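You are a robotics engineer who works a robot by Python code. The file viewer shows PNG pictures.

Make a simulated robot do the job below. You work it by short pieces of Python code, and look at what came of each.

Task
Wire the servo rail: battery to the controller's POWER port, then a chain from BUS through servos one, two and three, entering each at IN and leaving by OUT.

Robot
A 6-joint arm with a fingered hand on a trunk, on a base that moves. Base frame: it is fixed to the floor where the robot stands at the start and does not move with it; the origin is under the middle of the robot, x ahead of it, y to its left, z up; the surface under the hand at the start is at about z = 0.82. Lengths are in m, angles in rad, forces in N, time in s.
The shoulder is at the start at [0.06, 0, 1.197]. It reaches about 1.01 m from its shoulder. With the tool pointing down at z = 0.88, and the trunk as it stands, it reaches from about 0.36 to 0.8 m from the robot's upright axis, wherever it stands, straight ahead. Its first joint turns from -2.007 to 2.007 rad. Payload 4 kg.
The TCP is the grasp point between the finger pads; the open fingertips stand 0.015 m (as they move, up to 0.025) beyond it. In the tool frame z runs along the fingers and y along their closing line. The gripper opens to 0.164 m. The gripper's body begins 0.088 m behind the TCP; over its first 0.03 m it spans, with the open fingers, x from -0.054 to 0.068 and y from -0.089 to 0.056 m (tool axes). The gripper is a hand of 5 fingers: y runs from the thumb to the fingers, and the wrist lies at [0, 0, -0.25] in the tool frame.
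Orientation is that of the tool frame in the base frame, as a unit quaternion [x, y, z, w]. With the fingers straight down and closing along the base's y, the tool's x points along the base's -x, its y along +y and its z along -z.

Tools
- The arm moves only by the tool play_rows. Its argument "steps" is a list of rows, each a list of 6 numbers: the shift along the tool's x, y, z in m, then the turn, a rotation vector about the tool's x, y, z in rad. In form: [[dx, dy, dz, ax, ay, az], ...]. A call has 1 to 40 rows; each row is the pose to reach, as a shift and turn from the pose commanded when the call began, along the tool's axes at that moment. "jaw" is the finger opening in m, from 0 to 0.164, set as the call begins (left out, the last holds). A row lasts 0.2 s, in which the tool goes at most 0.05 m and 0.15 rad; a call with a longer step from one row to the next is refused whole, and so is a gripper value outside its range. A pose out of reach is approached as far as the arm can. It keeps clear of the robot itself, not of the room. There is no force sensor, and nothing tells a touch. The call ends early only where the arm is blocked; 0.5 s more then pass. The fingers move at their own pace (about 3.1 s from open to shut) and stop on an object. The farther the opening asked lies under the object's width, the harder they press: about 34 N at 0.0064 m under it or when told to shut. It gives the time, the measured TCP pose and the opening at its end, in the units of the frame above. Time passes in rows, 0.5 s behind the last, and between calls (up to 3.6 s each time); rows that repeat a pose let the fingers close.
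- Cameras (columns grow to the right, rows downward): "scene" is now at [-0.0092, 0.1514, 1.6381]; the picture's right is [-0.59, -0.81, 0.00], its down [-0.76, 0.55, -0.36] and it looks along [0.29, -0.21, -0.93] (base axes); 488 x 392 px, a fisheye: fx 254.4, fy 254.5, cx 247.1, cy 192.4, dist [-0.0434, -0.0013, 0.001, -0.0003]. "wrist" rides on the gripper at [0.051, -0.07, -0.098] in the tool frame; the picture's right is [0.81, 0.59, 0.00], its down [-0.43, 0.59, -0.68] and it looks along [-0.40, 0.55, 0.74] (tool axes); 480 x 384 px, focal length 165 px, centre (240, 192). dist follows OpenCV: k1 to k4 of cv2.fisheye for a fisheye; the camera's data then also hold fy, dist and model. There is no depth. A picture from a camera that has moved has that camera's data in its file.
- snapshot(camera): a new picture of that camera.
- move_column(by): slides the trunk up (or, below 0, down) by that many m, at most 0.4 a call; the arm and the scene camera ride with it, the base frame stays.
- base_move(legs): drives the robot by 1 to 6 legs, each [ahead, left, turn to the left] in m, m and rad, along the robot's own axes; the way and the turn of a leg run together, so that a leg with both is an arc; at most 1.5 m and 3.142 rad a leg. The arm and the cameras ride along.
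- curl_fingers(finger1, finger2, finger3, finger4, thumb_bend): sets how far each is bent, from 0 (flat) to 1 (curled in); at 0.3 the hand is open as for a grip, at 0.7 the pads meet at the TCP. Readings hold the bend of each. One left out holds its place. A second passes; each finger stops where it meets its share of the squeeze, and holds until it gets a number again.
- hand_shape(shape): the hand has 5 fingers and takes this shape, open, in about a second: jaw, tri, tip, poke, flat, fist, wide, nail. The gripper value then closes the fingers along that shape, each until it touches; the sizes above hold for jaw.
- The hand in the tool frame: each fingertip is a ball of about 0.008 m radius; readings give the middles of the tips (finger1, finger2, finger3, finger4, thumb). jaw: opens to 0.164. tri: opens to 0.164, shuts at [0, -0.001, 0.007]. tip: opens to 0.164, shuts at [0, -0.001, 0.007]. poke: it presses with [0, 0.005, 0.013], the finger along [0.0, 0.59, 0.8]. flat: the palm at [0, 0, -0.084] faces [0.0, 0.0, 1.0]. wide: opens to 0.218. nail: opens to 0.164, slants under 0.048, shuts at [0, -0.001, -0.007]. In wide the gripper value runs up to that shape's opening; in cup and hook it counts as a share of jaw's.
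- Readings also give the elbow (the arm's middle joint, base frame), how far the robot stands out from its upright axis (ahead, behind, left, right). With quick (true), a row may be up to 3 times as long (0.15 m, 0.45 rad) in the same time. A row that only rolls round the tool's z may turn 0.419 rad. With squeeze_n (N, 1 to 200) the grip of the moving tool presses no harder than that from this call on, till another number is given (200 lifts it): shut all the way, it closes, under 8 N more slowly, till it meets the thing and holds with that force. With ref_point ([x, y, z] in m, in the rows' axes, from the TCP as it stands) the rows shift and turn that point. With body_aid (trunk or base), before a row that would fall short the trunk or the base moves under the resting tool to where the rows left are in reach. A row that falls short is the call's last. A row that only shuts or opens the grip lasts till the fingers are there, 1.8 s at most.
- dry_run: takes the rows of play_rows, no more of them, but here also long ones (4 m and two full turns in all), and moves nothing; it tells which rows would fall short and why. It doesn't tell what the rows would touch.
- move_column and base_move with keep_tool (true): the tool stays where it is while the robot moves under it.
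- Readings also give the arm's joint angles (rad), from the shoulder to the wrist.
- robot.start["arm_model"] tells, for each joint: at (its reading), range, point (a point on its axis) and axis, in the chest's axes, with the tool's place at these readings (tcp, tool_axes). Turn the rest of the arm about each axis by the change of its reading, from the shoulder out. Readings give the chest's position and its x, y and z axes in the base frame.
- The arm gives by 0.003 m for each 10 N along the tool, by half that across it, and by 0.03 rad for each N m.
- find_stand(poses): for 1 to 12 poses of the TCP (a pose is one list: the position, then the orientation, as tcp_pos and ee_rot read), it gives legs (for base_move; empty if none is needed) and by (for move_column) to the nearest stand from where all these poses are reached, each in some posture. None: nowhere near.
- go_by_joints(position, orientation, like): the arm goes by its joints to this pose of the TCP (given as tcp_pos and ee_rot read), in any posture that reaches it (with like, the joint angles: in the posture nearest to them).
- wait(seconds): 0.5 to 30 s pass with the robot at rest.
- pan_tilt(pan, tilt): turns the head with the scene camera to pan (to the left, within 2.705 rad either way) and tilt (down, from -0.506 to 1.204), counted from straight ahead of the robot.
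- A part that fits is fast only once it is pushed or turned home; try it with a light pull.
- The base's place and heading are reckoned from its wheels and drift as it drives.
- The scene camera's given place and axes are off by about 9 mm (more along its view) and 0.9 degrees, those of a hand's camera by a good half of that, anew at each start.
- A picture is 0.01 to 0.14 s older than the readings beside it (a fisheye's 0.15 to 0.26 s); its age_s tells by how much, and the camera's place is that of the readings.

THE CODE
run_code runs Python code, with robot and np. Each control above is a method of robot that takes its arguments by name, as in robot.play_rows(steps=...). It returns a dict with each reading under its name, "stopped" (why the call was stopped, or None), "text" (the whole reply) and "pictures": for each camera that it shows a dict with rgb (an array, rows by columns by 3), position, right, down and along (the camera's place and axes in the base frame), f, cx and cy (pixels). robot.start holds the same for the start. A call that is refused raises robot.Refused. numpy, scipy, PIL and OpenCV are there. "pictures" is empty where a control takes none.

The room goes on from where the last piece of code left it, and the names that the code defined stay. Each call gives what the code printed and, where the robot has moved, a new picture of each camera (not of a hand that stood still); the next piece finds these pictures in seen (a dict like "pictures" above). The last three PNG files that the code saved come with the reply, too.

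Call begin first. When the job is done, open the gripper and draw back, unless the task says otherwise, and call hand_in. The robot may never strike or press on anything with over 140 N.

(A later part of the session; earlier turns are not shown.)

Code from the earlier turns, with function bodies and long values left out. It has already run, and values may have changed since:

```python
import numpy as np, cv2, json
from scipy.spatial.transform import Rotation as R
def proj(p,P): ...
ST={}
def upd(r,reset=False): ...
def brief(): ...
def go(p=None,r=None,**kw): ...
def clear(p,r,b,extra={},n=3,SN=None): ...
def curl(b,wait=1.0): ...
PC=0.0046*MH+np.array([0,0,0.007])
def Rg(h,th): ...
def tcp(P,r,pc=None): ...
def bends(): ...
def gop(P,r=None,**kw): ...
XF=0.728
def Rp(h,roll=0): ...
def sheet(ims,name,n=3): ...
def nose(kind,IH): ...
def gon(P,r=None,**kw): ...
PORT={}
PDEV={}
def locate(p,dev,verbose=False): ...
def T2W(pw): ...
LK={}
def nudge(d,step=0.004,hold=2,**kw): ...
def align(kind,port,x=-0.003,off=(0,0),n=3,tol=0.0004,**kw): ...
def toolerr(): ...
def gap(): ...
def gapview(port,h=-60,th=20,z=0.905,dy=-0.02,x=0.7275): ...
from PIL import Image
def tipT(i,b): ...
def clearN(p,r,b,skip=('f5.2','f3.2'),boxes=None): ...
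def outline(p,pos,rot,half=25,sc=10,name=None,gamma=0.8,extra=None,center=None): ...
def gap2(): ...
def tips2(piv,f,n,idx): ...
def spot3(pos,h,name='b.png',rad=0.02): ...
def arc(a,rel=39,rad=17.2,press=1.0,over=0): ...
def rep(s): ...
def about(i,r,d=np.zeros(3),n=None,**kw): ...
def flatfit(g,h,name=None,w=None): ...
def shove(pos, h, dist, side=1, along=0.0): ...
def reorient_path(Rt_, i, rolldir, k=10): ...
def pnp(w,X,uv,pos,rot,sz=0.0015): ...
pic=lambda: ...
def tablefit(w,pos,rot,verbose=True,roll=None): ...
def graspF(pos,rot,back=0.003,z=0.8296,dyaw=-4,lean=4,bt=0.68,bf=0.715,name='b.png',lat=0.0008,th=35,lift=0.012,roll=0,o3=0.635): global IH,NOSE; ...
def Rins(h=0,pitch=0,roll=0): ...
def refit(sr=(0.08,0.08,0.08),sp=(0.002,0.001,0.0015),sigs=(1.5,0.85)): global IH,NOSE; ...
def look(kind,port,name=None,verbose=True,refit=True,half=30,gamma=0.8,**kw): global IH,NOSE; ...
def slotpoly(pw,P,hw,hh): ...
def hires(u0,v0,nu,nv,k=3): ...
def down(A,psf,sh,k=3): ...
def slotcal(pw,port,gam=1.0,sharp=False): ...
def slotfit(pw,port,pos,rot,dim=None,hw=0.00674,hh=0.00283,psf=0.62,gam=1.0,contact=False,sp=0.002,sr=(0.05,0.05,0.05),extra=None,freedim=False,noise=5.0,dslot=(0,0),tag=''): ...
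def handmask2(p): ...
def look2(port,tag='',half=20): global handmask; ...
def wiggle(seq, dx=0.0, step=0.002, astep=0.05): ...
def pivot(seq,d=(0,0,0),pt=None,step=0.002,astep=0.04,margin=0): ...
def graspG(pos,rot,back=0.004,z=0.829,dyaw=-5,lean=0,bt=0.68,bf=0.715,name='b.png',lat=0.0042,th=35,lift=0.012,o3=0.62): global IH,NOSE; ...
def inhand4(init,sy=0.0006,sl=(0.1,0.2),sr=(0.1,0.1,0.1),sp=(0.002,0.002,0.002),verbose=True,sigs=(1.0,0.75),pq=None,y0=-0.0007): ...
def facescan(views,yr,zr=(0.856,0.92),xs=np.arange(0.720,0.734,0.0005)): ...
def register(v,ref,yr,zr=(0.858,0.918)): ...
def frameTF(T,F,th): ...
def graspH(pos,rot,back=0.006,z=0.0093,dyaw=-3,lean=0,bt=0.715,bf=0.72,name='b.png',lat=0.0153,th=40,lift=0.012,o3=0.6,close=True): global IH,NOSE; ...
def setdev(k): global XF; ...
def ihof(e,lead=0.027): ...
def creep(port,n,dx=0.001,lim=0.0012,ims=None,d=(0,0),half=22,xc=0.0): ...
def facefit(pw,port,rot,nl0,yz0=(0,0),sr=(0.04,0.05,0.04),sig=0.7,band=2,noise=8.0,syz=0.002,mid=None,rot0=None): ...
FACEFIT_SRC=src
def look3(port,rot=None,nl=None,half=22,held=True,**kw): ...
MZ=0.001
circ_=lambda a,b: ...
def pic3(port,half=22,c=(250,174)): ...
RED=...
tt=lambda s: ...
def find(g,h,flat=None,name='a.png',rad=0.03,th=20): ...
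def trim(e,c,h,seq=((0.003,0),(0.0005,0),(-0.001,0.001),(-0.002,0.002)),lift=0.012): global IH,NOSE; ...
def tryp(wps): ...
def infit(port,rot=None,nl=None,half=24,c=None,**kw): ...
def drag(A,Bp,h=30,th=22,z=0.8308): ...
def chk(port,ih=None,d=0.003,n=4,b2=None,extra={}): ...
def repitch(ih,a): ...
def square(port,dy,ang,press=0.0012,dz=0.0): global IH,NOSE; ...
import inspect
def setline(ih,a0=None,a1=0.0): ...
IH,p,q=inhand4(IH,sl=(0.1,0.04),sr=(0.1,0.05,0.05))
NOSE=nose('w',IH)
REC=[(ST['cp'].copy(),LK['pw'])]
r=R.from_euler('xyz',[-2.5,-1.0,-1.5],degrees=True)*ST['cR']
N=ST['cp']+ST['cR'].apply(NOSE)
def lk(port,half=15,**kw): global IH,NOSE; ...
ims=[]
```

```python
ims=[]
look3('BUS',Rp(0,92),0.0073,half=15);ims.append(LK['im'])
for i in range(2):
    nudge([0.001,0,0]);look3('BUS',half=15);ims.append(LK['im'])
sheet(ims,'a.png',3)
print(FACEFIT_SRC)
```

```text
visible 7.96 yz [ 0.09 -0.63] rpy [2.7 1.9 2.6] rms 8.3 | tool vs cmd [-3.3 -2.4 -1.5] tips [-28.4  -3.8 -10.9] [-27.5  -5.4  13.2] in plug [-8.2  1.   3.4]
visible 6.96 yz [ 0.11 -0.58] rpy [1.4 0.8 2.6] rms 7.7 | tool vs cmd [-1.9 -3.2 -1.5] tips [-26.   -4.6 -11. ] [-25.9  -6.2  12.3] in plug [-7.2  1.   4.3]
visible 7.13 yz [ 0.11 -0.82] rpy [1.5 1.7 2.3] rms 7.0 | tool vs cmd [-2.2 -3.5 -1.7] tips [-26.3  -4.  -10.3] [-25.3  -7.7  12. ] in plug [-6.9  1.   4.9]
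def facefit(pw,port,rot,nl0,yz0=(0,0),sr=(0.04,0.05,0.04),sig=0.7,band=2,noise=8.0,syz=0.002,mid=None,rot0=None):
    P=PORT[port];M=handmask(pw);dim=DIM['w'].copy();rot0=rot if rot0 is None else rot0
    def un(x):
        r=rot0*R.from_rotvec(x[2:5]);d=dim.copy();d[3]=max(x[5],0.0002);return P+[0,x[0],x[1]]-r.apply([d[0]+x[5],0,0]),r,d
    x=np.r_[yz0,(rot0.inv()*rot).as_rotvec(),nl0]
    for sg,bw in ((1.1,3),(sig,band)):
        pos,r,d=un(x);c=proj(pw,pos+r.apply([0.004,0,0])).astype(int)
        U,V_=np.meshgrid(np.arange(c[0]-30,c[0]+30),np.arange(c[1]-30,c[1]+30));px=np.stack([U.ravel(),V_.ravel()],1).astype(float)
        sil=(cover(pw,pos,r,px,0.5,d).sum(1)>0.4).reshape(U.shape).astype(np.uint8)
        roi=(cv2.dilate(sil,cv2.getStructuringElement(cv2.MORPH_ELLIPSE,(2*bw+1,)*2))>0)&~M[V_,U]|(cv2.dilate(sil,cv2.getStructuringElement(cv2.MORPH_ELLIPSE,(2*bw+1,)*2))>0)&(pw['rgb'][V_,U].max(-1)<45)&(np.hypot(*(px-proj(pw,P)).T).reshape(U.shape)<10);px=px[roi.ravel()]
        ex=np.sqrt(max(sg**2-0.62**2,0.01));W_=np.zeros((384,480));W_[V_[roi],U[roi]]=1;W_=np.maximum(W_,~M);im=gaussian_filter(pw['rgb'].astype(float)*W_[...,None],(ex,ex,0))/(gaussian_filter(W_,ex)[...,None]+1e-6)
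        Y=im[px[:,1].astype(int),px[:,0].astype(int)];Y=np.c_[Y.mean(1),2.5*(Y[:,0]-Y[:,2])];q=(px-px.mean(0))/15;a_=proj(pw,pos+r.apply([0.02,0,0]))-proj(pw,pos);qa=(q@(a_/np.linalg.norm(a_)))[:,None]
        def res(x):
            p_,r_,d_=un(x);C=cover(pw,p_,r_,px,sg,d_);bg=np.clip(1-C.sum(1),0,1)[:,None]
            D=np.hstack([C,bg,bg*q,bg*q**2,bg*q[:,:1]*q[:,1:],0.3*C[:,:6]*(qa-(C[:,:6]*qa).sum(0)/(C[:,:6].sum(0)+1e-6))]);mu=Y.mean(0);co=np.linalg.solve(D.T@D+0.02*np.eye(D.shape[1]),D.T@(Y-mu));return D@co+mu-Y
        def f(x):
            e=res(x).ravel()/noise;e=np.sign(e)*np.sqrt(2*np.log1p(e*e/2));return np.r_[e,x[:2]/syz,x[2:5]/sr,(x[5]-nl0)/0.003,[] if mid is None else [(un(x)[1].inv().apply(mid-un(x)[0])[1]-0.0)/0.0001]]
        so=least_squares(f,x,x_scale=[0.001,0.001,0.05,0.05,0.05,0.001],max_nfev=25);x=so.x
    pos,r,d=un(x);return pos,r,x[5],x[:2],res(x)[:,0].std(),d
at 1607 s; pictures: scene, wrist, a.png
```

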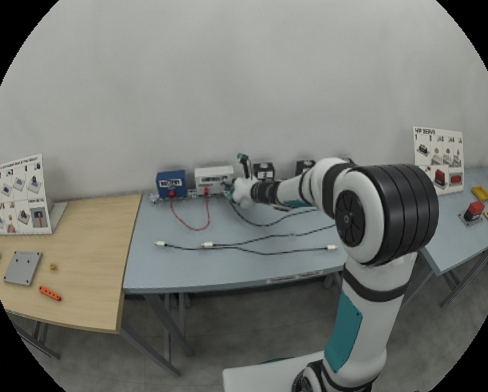

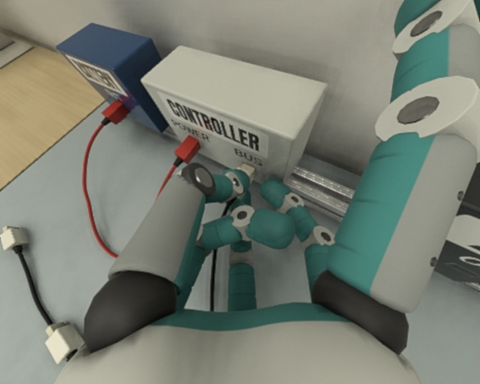

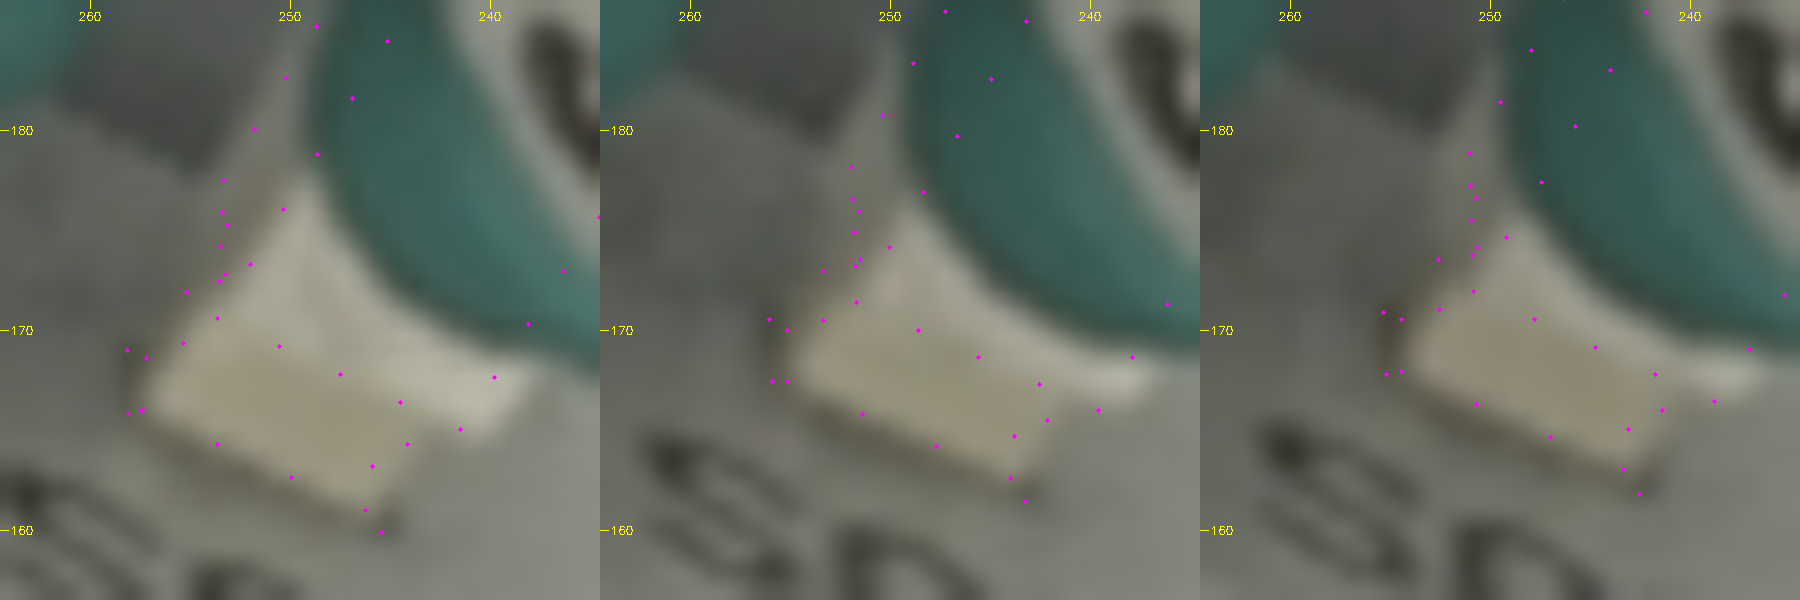

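```python
PORT['PL']=PORT['BUS']+[0,0.0161,-0.0023]
for k in (1,2,3):
    pw=REC[k][1];tp_,tr=T2W(pw);t=pw['tips'];mid=tp_+tr.apply((t[2]+t[4])/2)
    o=facefit(pw,'PL',Rp(2,93),0.0088,mid=mid+[0,0,-MZ],rot0=Rp(0,90),sr=(0.04,0.06,0.03));print('baseline',round(o[2]*1000,2),(o[3]*1000).round(1))
del PORT['PL']
print(ST['r']['bend'],ST['r']['fingertips'])
for b in (0.60,0.61,0.62,0.63,0.64): print(b,(tipT(2,b)*1000).round(1))
for b in (0.64,0.65,0.66,0.67,0.68): print(b,(tipT(4,b)*1000).round(1))
```

```text
baseline 9.43 [ 0.2 -0. ]
baseline 9.43 [-0.1 -0. ]
baseline 9.47 [-0.1  0. ]
[0.09, 0.62, 0.63, 1.0, 0.67] [[0.1089, -0.0371, -0.0086], [0.0139, 0.0207, 0.0071], [-0.0126, 0.013, 0.0115], [0.0193, 0.0067, -0.0466], [0.0001, -0.0025, 0.001]]
0.6 [-16.5  22.7   6.5]
0.61 [-15.4  21.2   6.6]
0.62 [-14.3  19.7   6.7]
0.63 [-13.2  18.2   6.9]
0.64 [-12.1  16.7   7. ]
0.64 [  0.  -20.7   7. ]
0.65 [  0.  -18.8   7.1]
0.66 [  0.  -16.8   7. ]
0.67 [  0.  -14.7   6.9]
0.68 [  0.  -12.7   6.9]
at 1607 s; pictures: none, as the robot has not moved
```

```python
tp_,tr=LK['tp'],LK['tr'];P=PORT['BUS']
w=lambda i,b:((tp_+tr.apply(tipT(i,b))-P)*1000).round(1)
for b in (0.58,0.60,0.61,0.62,0.63,0.64,0.66,0.68,0.70): print('f3',b,w(2,b))
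for b in (0.62,0.64,0.66,0.67,0.68,0.69,0.70,0.715): print('th',b,w(4,b))
print('f2',w(1,0.625),w(1,0.6),tr.as_matrix().round(2))
print((LK['pos']-P)*1000)
```

```text
f3 0.58 [-34.4 -10.8 -21.6]
f3 0.6 [-32.7 -10.2 -17.7]
f3 0.61 [-31.9  -9.9 -16.1]
f3 0.62 [-31.   -9.6 -14.4]
f3 0.63 [-30.2  -9.2 -12.8]
f3 0.64 [-29.4  -8.9 -11.2]
f3 0.66 [-27.8  -8.3  -7.7]
f3 0.68 [-26.2  -7.8  -3.9]
f3 0.7 [-24.7  -7.4  -0.2]
th 0.62 [-20.8   8.7  27. ]
th 0.64 [-20.7   6.5  23.9]
th 0.66 [-20.7   4.2  20.8]
th 0.67 [-20.8   2.9  19.2]
th 0.68 [-20.9   1.6  17.6]
th 0.69 [-21.    0.4  16. ]
th 0.7 [-21.1  -0.9  14.4]
th 0.715 [-23.   -3.8  13.4]
f2 [-12.1 -25.8  -1.4] [-10.6 -29.9  -3.1] [[ 0.67 -0.01  0.74]
 [-0.6  -0.61  0.53]
 [ 0.44 -0.79 -0.42]]
[-19.1105  -0.6606  -0.2584]
at 1607 s; pictures: none, as the robot has not moved
```

```python
curl([None,0.61,0.61,None,0.67],0)
ims=[]
look3('BUS',held=False,half=22);ims.append(LK['im'])
upd(robot.wait(seconds=1.0))
look3('BUS',held=False,half=22);ims.append(LK['im'])
sheet(ims,'a.png',2)
```

```text
visible 6.60 yz [-0.15 -0.39] rpy [ 1.  -1.1  4.1] rms 8.6 | tool vs cmd [-1.7 -3.6 -1.6] tips [-26.9  -6.  -15.2] [-20.6   3.   19.6] in plug [-5.1  3.1 -0.4]
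visible 6.61 yz [-0.12 -0.36] rpy [ 0.9 -1.3  4.3] rms 9.8 | tool vs cmd [-1.6 -3.1 -1.7] tips [-26.8  -5.6 -15.3] [-20.4   3.5  19.5] in plug [-4.9  3.  -0.9]
at 1609 s; pictures: scene, wrist, a.png
```

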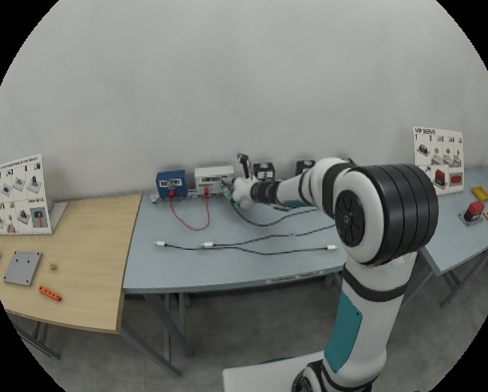

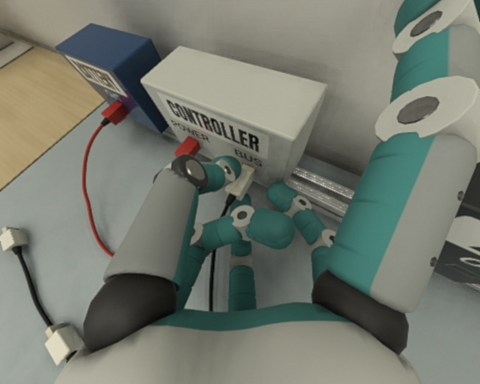

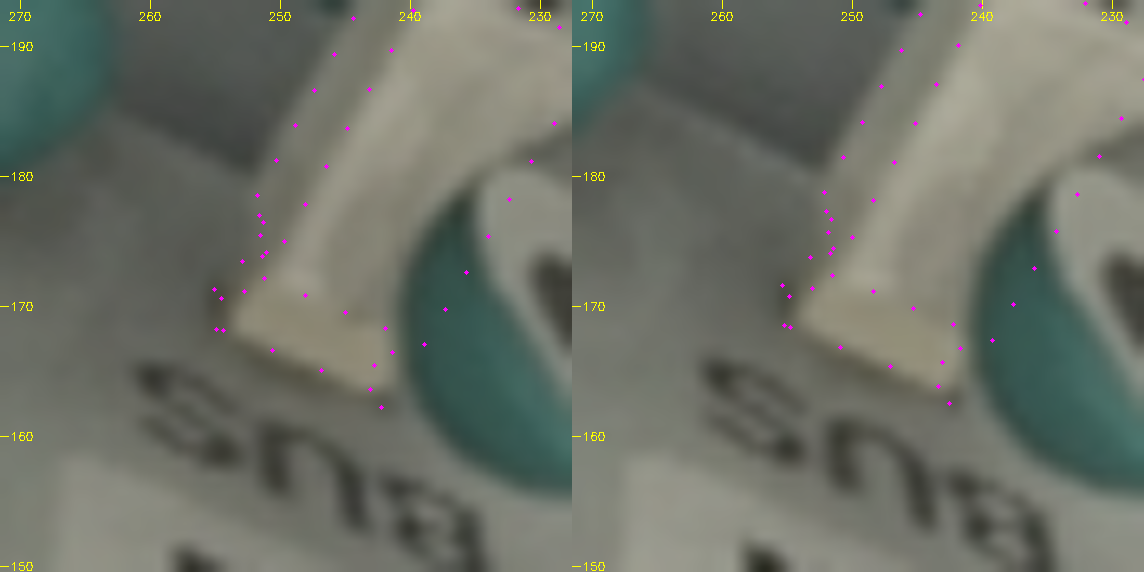

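```python
print(ST['r']['bend'],(np.array(ST['r']['fingertips'])*1000).round(1)[[2,4]],tipT(2,0.61)*1000,tipT(4,0.67)*1000)
curl([None,None,0.59,None,None],0)
ims=[]
look3('BUS',held=False,half=30);ims.append(LK['im'])
print(ST['r']['bend'],(np.array(ST['r']['fingertips'])*1000).round(1)[[2,4]],tipT(2,0.59)*1000)
sheet(ims,'a.png',1)
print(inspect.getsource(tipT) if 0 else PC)
```

```text
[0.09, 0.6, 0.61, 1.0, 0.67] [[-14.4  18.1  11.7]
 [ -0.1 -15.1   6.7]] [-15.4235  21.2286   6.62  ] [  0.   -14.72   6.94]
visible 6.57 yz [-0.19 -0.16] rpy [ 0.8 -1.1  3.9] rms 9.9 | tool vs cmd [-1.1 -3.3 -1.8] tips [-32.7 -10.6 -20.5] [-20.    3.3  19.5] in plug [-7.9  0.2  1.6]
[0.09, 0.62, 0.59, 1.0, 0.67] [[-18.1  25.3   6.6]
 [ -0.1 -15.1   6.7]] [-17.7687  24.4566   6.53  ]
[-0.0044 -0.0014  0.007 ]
at 1610 s; pictures: scene, wrist, a.png
```

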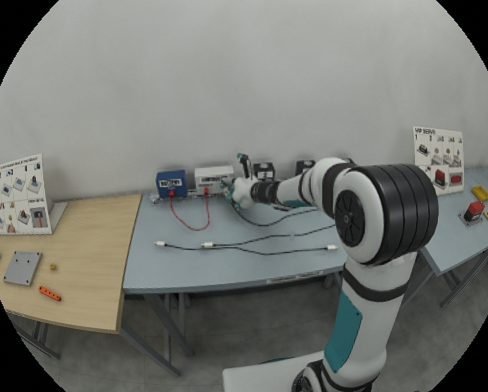

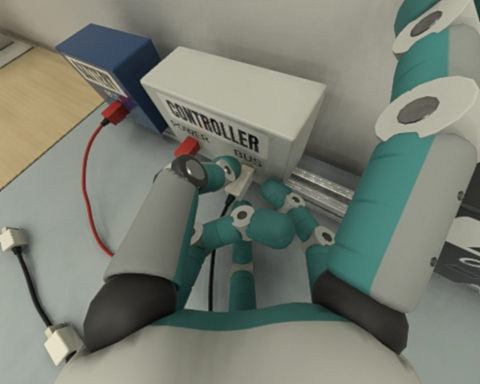

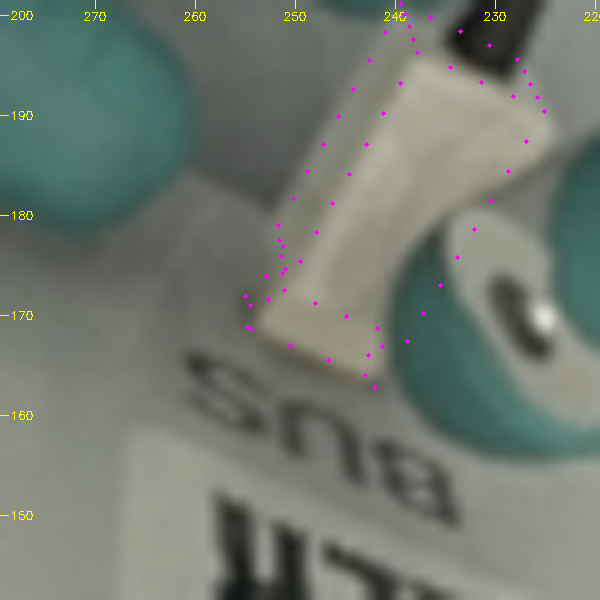

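```python
L=ST['cR'].apply(tipT(4,0.70)-tipT(2,0.66));print(L/np.linalg.norm(L))
P=PORT['BUS'];pos,rot=LK['pos'],LK['rot'];te=toolerr()
for a in (0,-5,-10,-15):
    r=R.from_euler('y',a,degrees=True)*ST['cR'];L=r.apply(tipT(4,0.70)-tipT(2,0.66))
    b=bends();b[2]=0.68;b[4]=0.71
    print(a,(L/np.linalg.norm(L)).round(2),clearN(tcp(P+[-0.031,0,0],r),r,b),tryp([(tcp(P+[-0.042,0,0],r),r),(tcp(P+[-0.028,0,0],r),r)]))
print(ST['r']['joint angles'])
```

```text
[0.2752 0.3055 0.9115]
0 [0.28 0.31 0.91] [(np.float64(9.7), 'ctl', 'f2.2'), (np.float64(15.0), 'table', 'f3.0'), (np.float64(19.0), 'rail', 'f2.2'), (np.float64(31.6), 'wall', 'f1.2')] every row is in reach
-5 [0.19 0.31 0.93] [(np.float64(9.0), 'ctl', 'f2.2'), (np.float64(10.4), 'table', 'f3.0'), (np.float64(18.9), 'rail', 'f2.2'), (np.float64(35.0), 's2', 'f2.0')] every row is in reach
-10 [0.11 0.31 0.95] [(np.float64(6.0), 'table', 'f3.0'), (np.float64(8.4), 'ctl', 'f2.2'), (np.float64(19.0), 'rail', 'f2.2'), (np.float64(34.9), 's2', 'f2.0')] every row is in reach
-15 [0.03 0.31 0.95] [(np.float64(1.8), 'table', 'f3.0'), (np.float64(7.8), 'ctl', 'f2.2'), (np.float64(19.3), 'rail', 'f2.2'), (np.float64(34.6), 's2', 'f2.0')] every row is in reach
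[-0.012, 0.246, 0.0, 2.037, 1.902, 0.578, 0.394]
at 1610 s; pictures: scene, wrist
```

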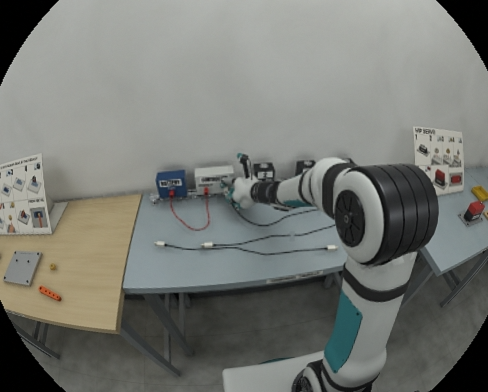

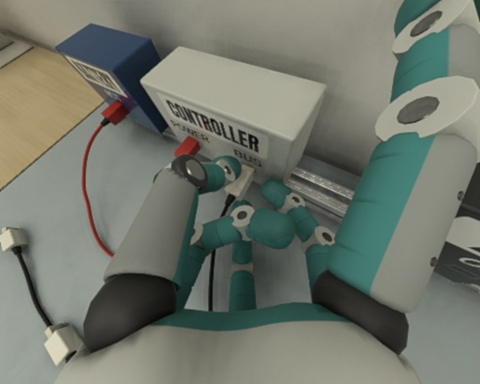

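```python
def Rpush(a,r0=None,sk=0.0):
    r=R.from_euler('x',a,degrees=True)*(ST['cR'] if r0 is None else r0);L=r.apply(tipT(4,0.70)-tipT(2,0.66));L/=np.linalg.norm(L)
    ax=np.cross([1,0,0],L);ax/=np.linalg.norm(ax);return R.from_rotvec(ax*(np.arcsin(L[0])-np.radians(sk)))*r
for a in (0,-10,-20,-30,-40):
    r=Rpush(a);L=r.apply(tipT(4,0.70)-tipT(2,0.66))
    b=bends();b[2]=0.68;b[4]=0.71
    print(a,(L/np.linalg.norm(L)).round(2),r.apply([0,0,1]).round(2),[(float(x[0]),x[1],x[2]) for x in clear(tcp(P+[-0.031,0,0],r),r,b,extra=RED)],tryp([(tcp(P+[-0.042,0,0],r),r),(tcp(P+[-0.028,0,0],r),r)]))
```

```text
0 [0.   0.32 0.95] [ 0.78  0.59 -0.21] [(2.2, 'table', 'f3.0'), (5.7, 'ctl', 'f2.2'), (17.8, 'rail', 'f2.2')] every row is in reach
-10 [-0.    0.48  0.88] [ 0.78  0.55 -0.31] [(5.7, 'ctl', 'f2.2'), (9.8, 'table', 'f3.0'), (20.7, 'rail', 'f2.2')] every row is in reach
-20 [0.   0.62 0.78] [ 0.78  0.48 -0.4 ] [(5.7, 'ctl', 'f2.2'), (18.3, 'table', 'f3.0'), (23.9, 'rail', 'f2.2')] every row is in reach
-30 [-0.    0.75  0.66] [ 0.78  0.41 -0.48] [(5.7, 'ctl', 'f2.2'), (27.2, 'rail', 'f2.2'), (27.3, 'table', 'f3.0')] every row is in reach
-40 [0.   0.85 0.52] [ 0.78  0.32 -0.54] [(5.7, 'ctl', 'f2.2'), (30.5, 'rail', 'f2.2'), (33.5, 'table', 'f3.1')] every row is in reach
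at 1610 s; pictures: scene, wrist
```

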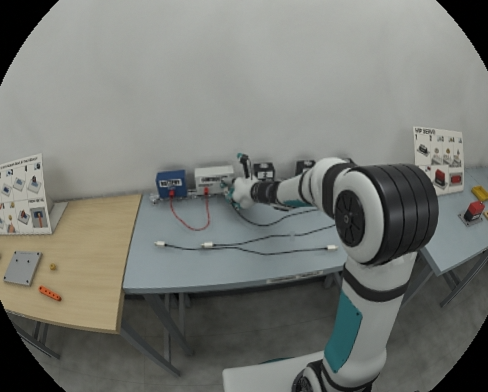

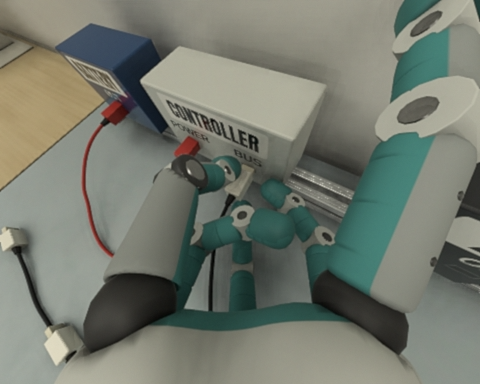

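```python
curl([None,None,None,None,0.65],0)
r=Rpush(-15);rear=pos+rot.apply([-0.012-0.011,0,0])
gop(rear-te,ST['cR'],step=0.005,quiet=True,margin=0)
gop(rear-te,r,step=0.005,astep=0.06,hold=2,quiet=True,margin=0)
def look5(port,half=28,**kw):
    nl=look3(port,held=False,half=half,**kw);pos,rot=LK['pos'],LK['rot'];pc=rot.inv().apply(LK['tp']+LK['tr'].apply(PC)-pos);print('    PC in plug',(pc*1000).round(1));LK['pc']=pc;return nl
look5('BUS');sheet([LK['im']],'a.png',1)
```

```text
visible 6.65 yz [ 0.51 -0.36] rpy [-1.3  0.6  3.2] rms 7.7 | tool vs cmd [-1.3 -3.1 -1.8] tips [-44.9 -19.4 -26.1] [-44.8   7.4  12.8] in plug [-26.5  -6.8   3.9]
    PC in plug [-24.6  -0.7   1.7]
at 1615 s; pictures: scene, wrist, a.png
```

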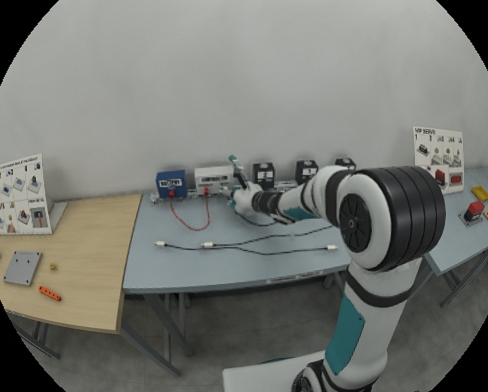

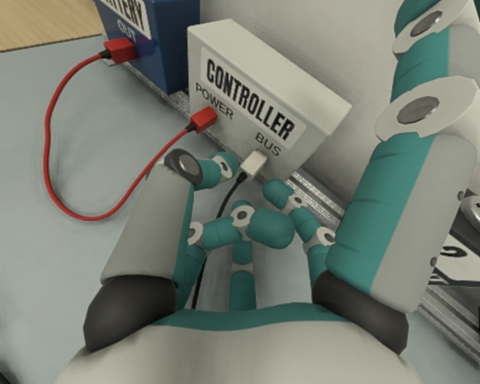

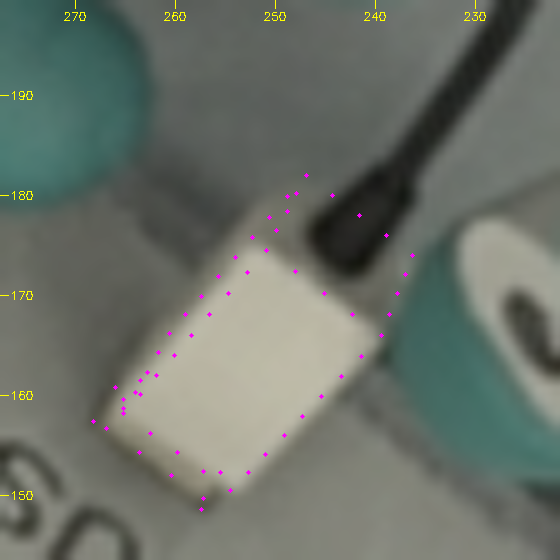

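```python
rot=LK['rot'];nudge(rot.apply(np.array([-0.0225,0,0])-LK['pc'])*0.9)
curl([None,0.64,0.645,None,0.67],0)
look5('BUS');ims=[LK['im']]
curl([None,None,0.70,None,0.70],0.5)
look5('BUS');ims.append(LK['im']);print(gap(),ST['r']['bend'])
for i in range(2):
    nudge([0.002,0,0]);look5('BUS');ims.append(LK['im'])
sheet(ims,'a.png',2)
```

```text
visible 11.01 yz [-0.03  4.86] rpy [-0.2  2.1  4.6] rms 7.6 | tool vs cmd [-1.9 -2.9 -1.7] tips [-41.6 -12.8 -15.5] [-41.7   6.5   9.8] in plug [-18.4  -9.2  -0.2]
    PC in plug [-18.6  -6.3  -1.6]
visible 12.72 yz [-0.14  6.3 ] rpy [0.6 3.3 6.9] rms 8.3 | tool vs cmd [-1.7 -3.3 -1.8] tips [-39.2  -9.3  -6. ] [-41.8   1.    8.2] in plug [-15.6  -7.5  -0.8]
    PC in plug [-16.4  -8.8  -3. ]
17.7 [0.09, 0.64, 0.69, 1.0, 0.7]
visible 6.54 yz [ 0.1  -0.73] rpy [0.4 1.2 6.2] rms 9.6 | tool vs cmd [-3.2 -2.9 -2.2] tips [-38.8  -8.9  -6.3] [-41.4   1.4   7.9] in plug [-21.7   0.7  -0.5]
    PC in plug [-22.6  -0.5  -2.7]
visible 18.06 yz [-0.52 10.45] rpy [2.3 8.4 6.8] rms 8.3 | tool vs cmd [-3.9 -3.  -1.5] tips [-37.5  -8.9  -5.6] [-40.1   1.3   8.6] in plug [ -7.1 -14.6  -0.8]
    PC in plug [ -7.8 -16.   -2.9]
at 1619 s; pictures: scene, wrist, a.png
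```

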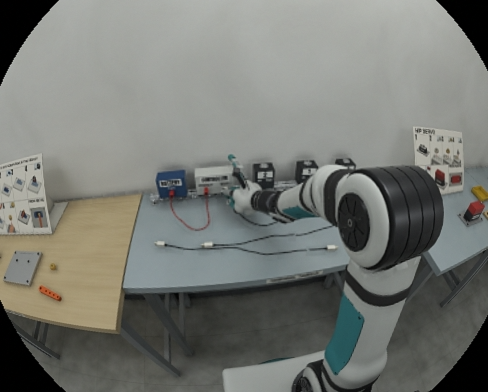

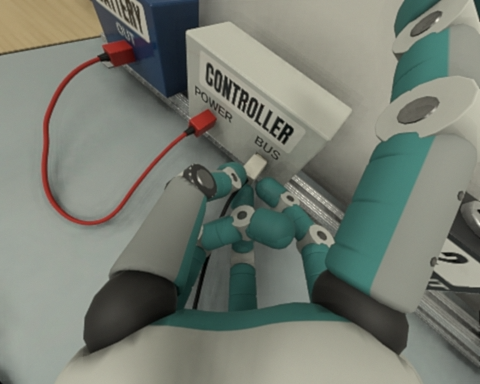

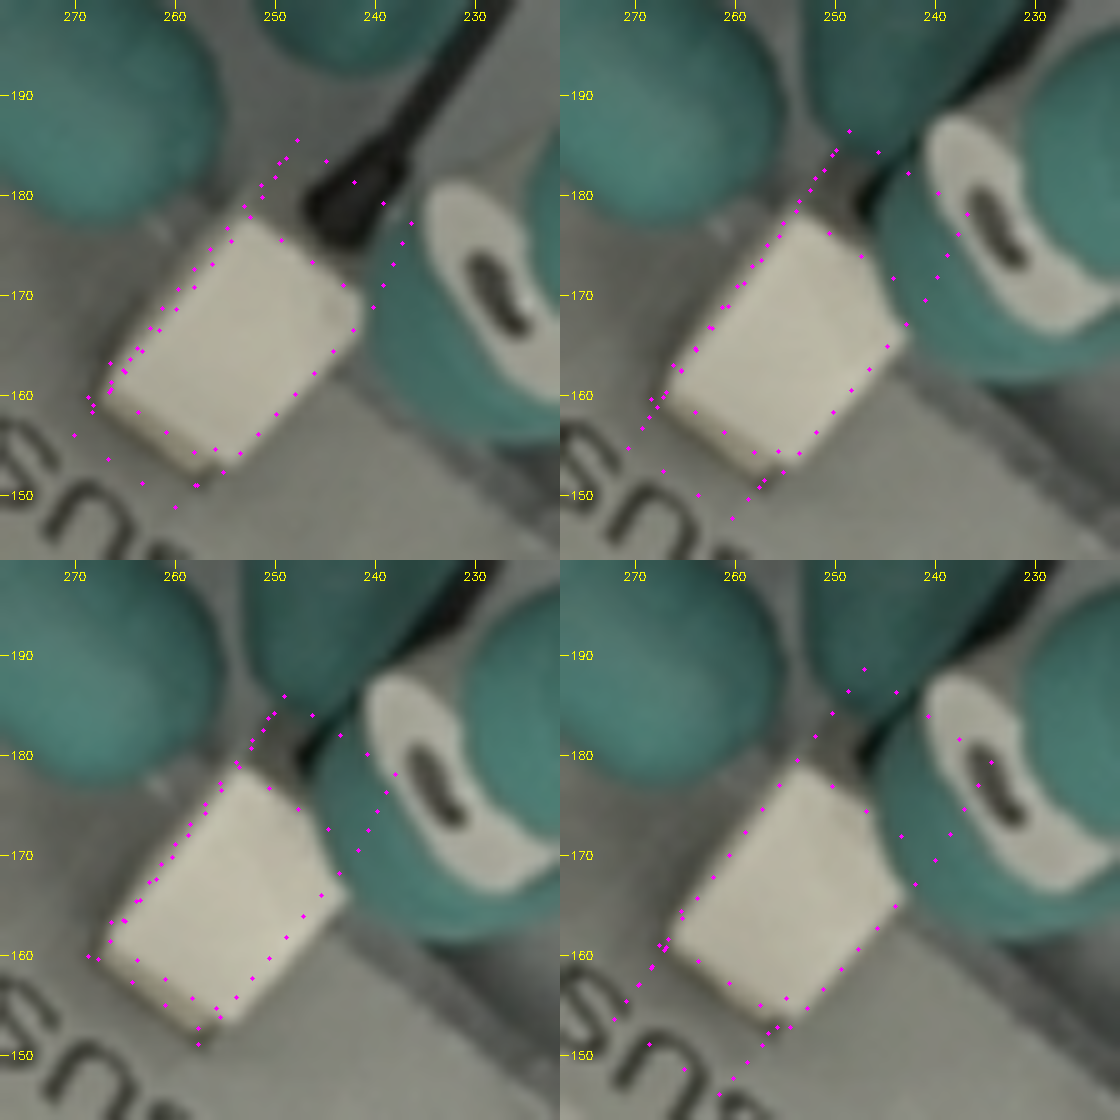

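```python
def look5(port,half=24,**kw):
    nl=look3(port,held=False,half=half,**{'syz':0.00005,**kw});pos,rot=LK['pos'],LK['rot'];pc=rot.inv().apply(LK['tp']+LK['tr'].apply(PC)-pos);LK['pc']=pc;LK['rpy']=(rot*Rp(0,-90)).as_euler('xyz',degrees=True);print('    PC in plug',(pc*1000).round(1));return nl
look5('BUS',rot=Rp(5,90),nl=0.006);ims=[LK['im']]
nudge([0,0.002,0]);look5('BUS');ims.append(LK['im'])
sheet(ims,'a.png',2)
```

```text
visible 5.54 yz [-0.03 -0.01] rpy [1.1 1.  6.5] rms 9.6 | tool vs cmd [-3.9 -3.  -1.5] tips [-37.5  -8.9  -5.6] [-40.1   1.3   8.6] in plug [-21.4   0.7  -0.6]
    PC in plug [-22.3  -0.5  -2.8]
visible 5.49 yz [-0.   -0.01] rpy [-0.   0.5  4.7] rms 8.8 | tool vs cmd [-4.  -3.8 -1.8] tips [-37.6  -7.8  -6. ] [-40.2   2.5   8.2] in plug [-21.5   0.8  -0.6]
    PC in plug [-22.4  -0.4  -2.7]
at 1620 s; pictures: scene, wrist, a.png
```

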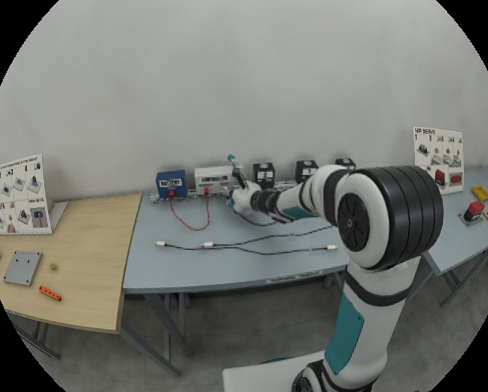

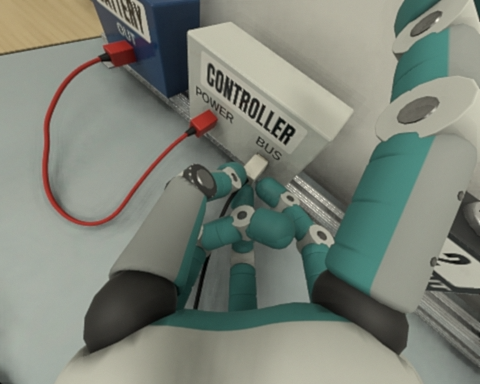

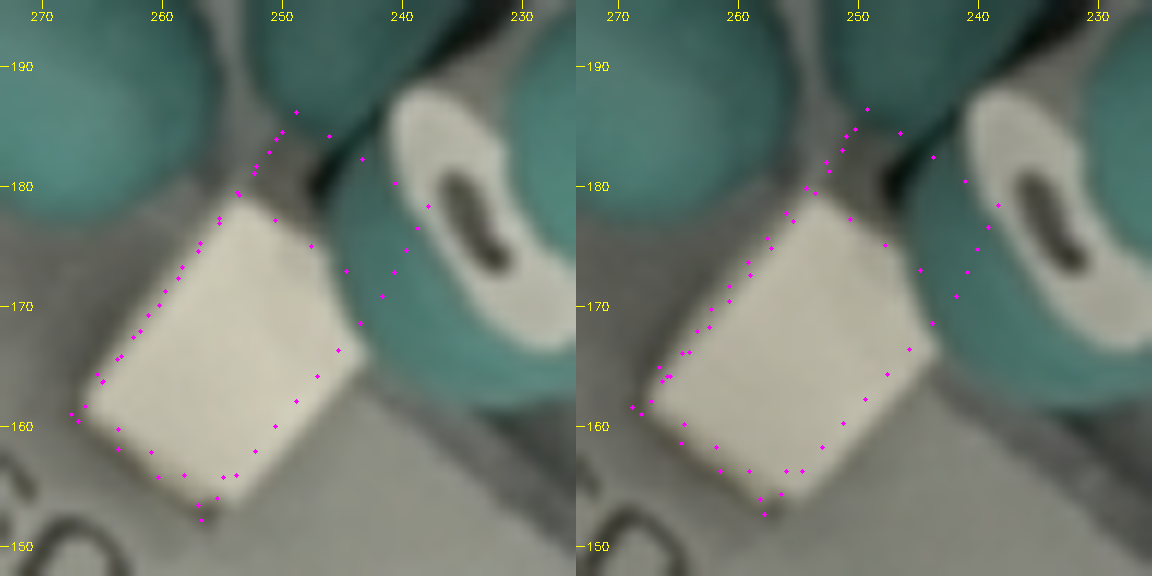

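```python
ims=[]
for i in range(6):
    ye=np.radians(LK['rpy'][2]-1.0);pe=np.radians(LK['rpy'][1])
    nudge([0.002,np.clip(0.02*ye,-0.0015,0.0015),np.clip(-0.015*pe,-0.001,0.001)]);look5('BUS');ims.append(LK['im'])
    if toolerr()[0]<-0.0068: break
sheet(ims,'a.png',3)
```

```text
visible 4.79 yz [0.03 0.02] rpy [ 0.2 -0.6  3.2] rms 8.8 | tool vs cmd [-4.9 -3.8 -2.2] tips [-36.5  -6.4  -6.5] [-39.1   3.9   7.7] in plug [-21.    1.   -0.8]
    PC in plug [-22.   -0.2  -2.9]
visible 3.66 yz [0.06 0.02] rpy [-1.3 -0.  -0.3] rms 7.9 | tool vs cmd [-4.9 -3.9 -1.1] tips [-36.3  -4.2  -5.8] [-35.5   7.5   8.7] in plug [-20.2   1.5  -1.4]
    PC in plug [-21.2   0.7  -1.1]
visible 2.65 yz [-0.06  0.01] rpy [-2.3  2.1  5.8] rms 8.2 | tool vs cmd [-4.8 -3.7 -1.6] tips [-32.9  -7.6  -7.7] [-34.5   3.7   6.9] in plug [-19.   -1.6  -1.6]
    PC in plug [-19.8  -0.9  -4.7]
visible 1.41 yz [0.02 0.02] rpy [-0.4  1.4 -2.2] rms 7.8 | tool vs cmd [-5.2 -2.9 -1.2] tips [-32.8  -2.   -6.1] [-31.7   8.6   7.7] in plug [-18.9   0.   -2. ]
    PC in plug [-19.8  -0.7  -2.1]
visible 0.81 yz [-0.01  0.01] rpy [-0.4  2.7  1.2] rms 8.5 | tool vs cmd [-5.6 -3.6 -1.7] tips [-32.4  -4.1  -7.2] [-31.3   6.5   6.8] in plug [-19.   -1.7  -1.9]
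    PC in plug [-18.6  -2.2  -2.2]
visible 0.91 yz [0.02 0.02] rpy [-1.1  1.5  0.8] rms 9.1 | tool vs cmd [-8.  -3.8 -2.1] tips [-30.2  -3.3  -7.8] [-31.8   6.2   6.6] in plug [-18.   -1.3  -1.9]
    PC in plug [-19.   -2.7  -1.9]
at 1626 s; pictures: scene, wrist, a.png
```

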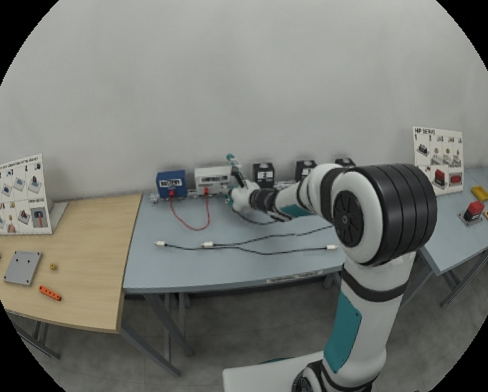

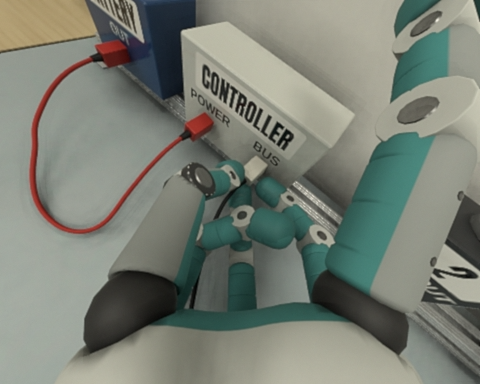

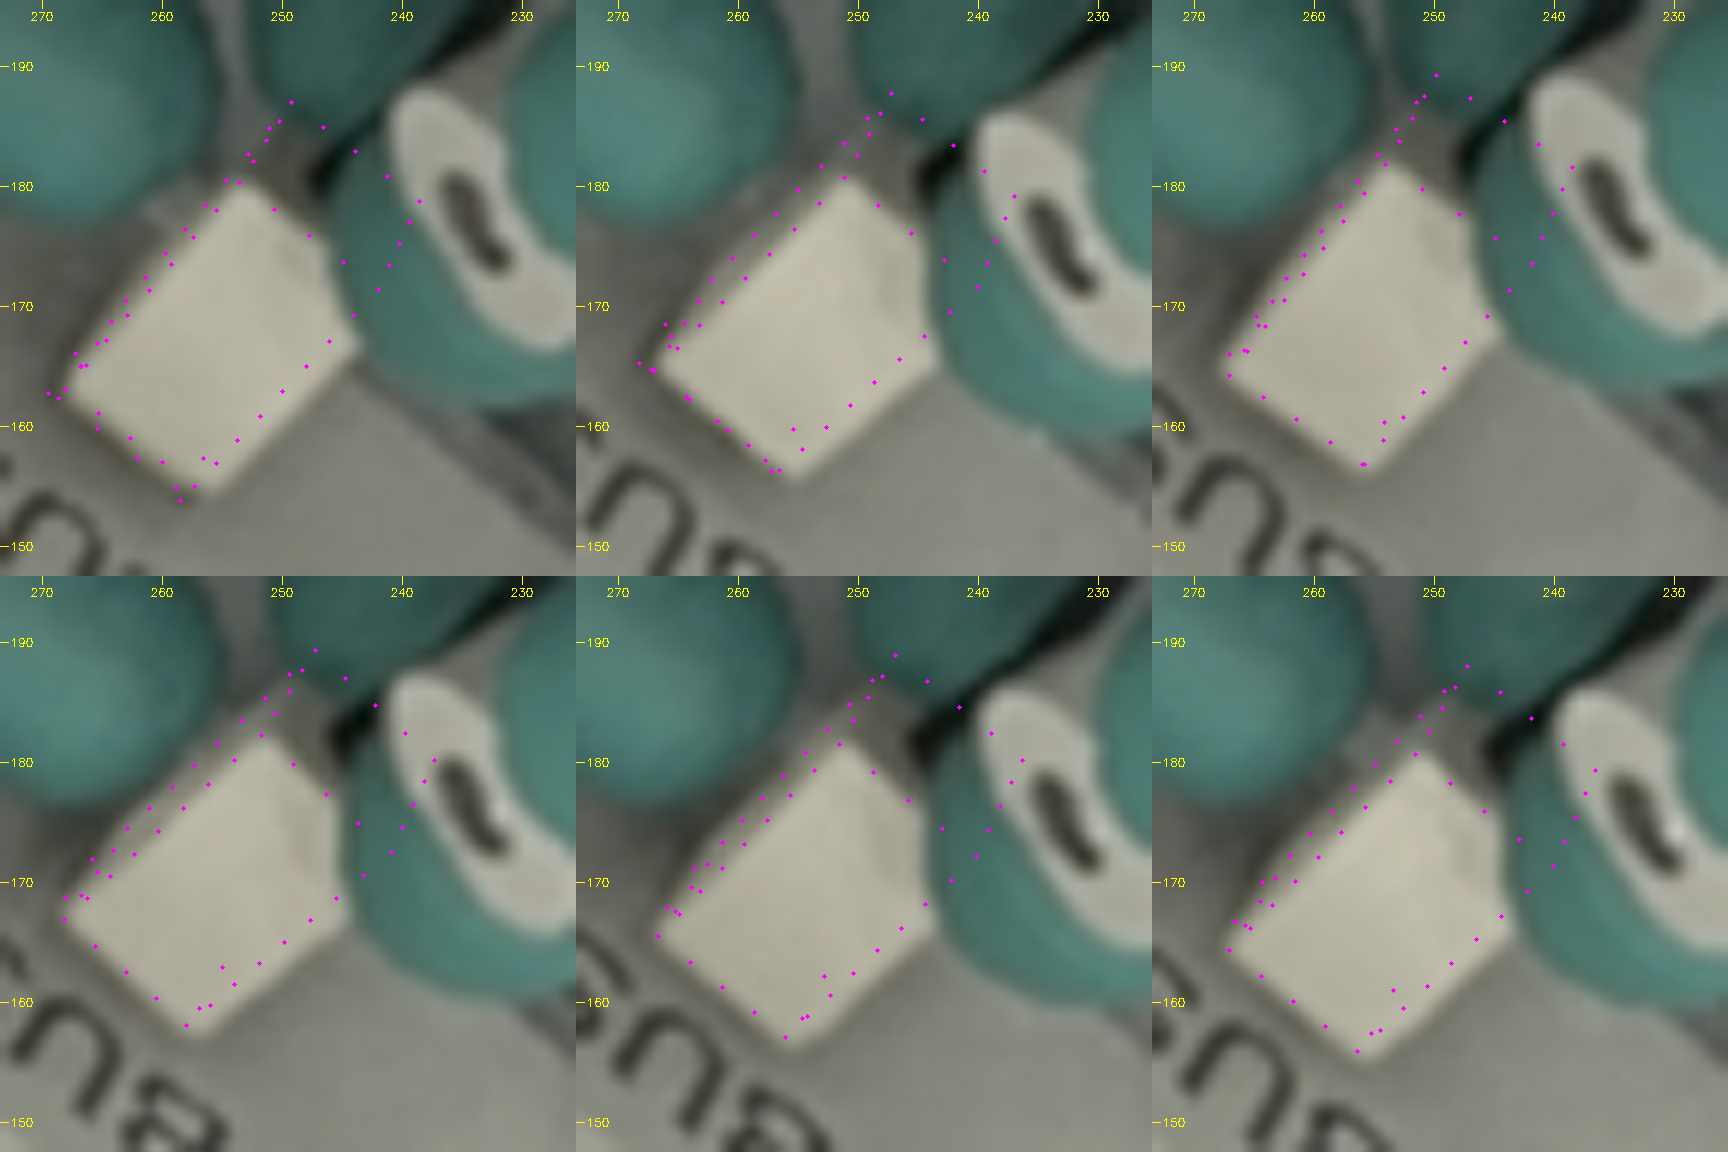

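```python
ims=[]
nudge([-0.0065,0,0]);look5('BUS');ims.append(LK['im'])
nudge([-0.002,0,0]);look5('BUS');ims.append(LK['im'])
curl([None,0.62,0.60,None,0.65],0.5);look5('BUS');ims.append(LK['im'])
sheet(ims,'a.png',3)
```

```text
visible 0.65 yz [-0.02  0.01] rpy [-1.5  2.2  1.7] rms 7.5 | tool vs cmd [-2.4 -2.5 -1.3] tips [-32.6  -2.7  -7.5] [-31.2   7.9   6. ] in plug [-19.1  -1.9  -3.6]
    PC in plug [-20.   -2.2  -3.8]
visible 0.80 yz [-0.02  0.01] rpy [1.4 2.6 2.9] rms 7.6 | tool vs cmd [-2.  -2.4 -1.7] tips [-31.5  -4.1  -6.6] [-34.1   5.9   6.2] in plug [-19.9  -1.8  -2.5]
    PC in plug [-21.4  -3.2  -4.4]
visible 0.72 yz [0.11 0.04] rpy [-1.5  2.4 -2. ] rms 7.7 | tool vs cmd [-1.8 -3.  -1.4] tips [-35.4 -13.2 -24.1] [-36.7  13.6  12.3] in plug [-23.   -7.5   0.9]
    PC in plug [-21.5  -2.6  -1. ]
at 1630 s; pictures: scene, wrist, a.png
```

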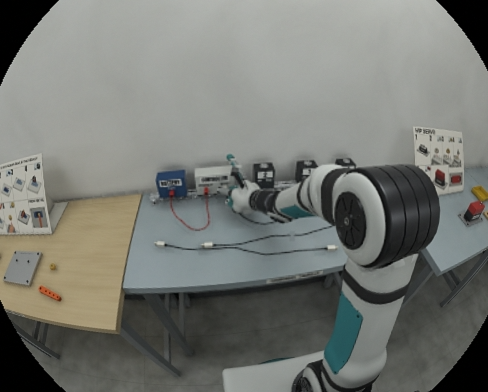

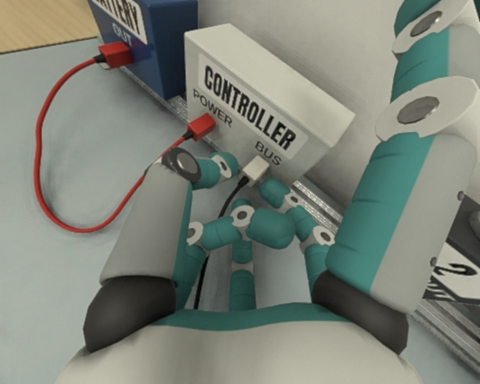

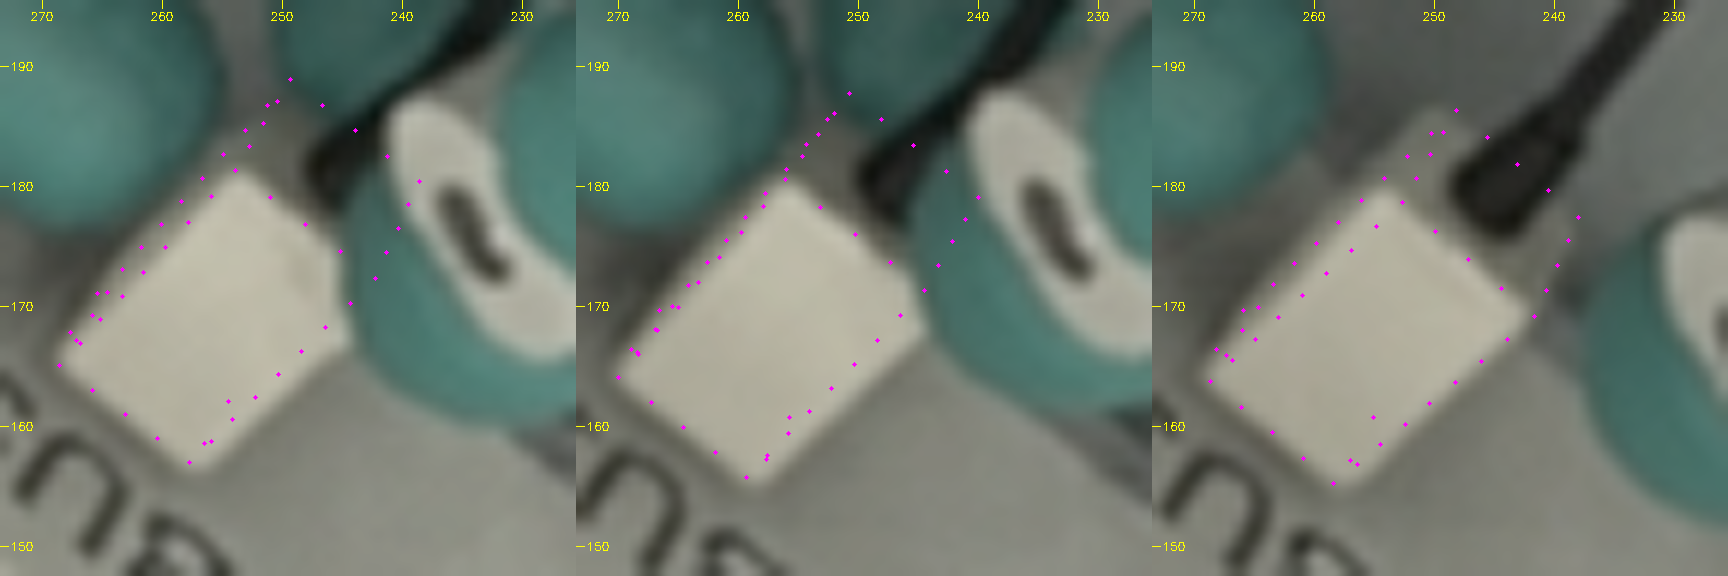

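```python
nudge([-0.012,-0.015,0.004],step=0.006,hold=0)
nudge([-0.02,-0.015,0.04],step=0.012,hold=0)
nudge([-0.03,0,0.04],step=0.02,hold=1)
brief()
```

```text
t 1633.9 p [0.6304 0.113  0.9577] err [-0.0006 -0.0015  0.    ] rerr [-0.0001 -0.0018  0.0023] w 0.0968 stop None J [0.044, -0.061, 0.0, 2.222, 1.791, 0.6, 0.154]
at 1634 s; pictures: scene, wrist
```

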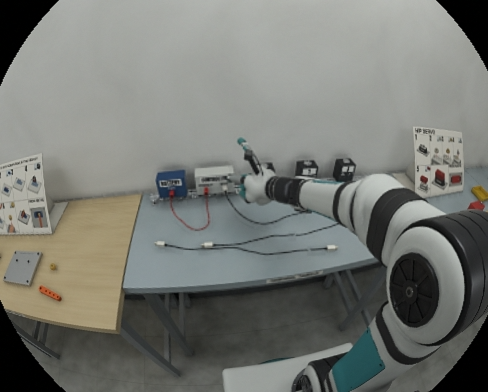

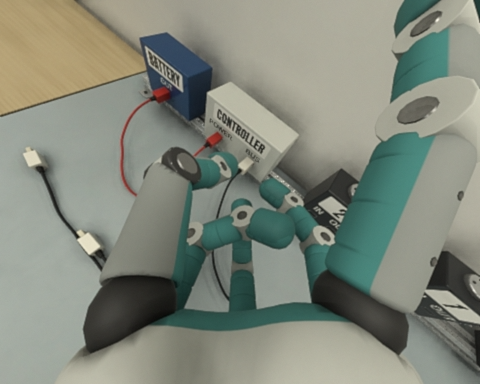

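```python
r=Rg(-20,20);p1=tcp([0.63,0.10,0.96],r)
print(tryp([(p1,r)]))
go(p1,r)
im=gapview('BUS',h=-50,th=22)
Image.fromarray(im).save('a.png')
brief()
```

```text
every row is in reach
t 1636.2 p [0.6312 0.098  0.9662] err [-0.0006 -0.0014 -0.002 ] rerr [-0.0039 -0.0017 -0.0068] w 0.0968 stop None J [-0.251, 0.173, 0.0, 1.548, -0.22, 1.138, 1.929]
BUS cam [0.7244 0.1243 1.0123]
t 1638.0 p [0.6722 0.061  0.9121] err [-0.0006 -0.0016 -0.0011] rerr [-0.003  -0.0012  0.0031] w 0.0968 stop None J [-0.234, 0.363, 0.0, 1.44, -0.37, 1.182, 2.477]
at 1638 s; pictures: scene, wrist, a.png
```

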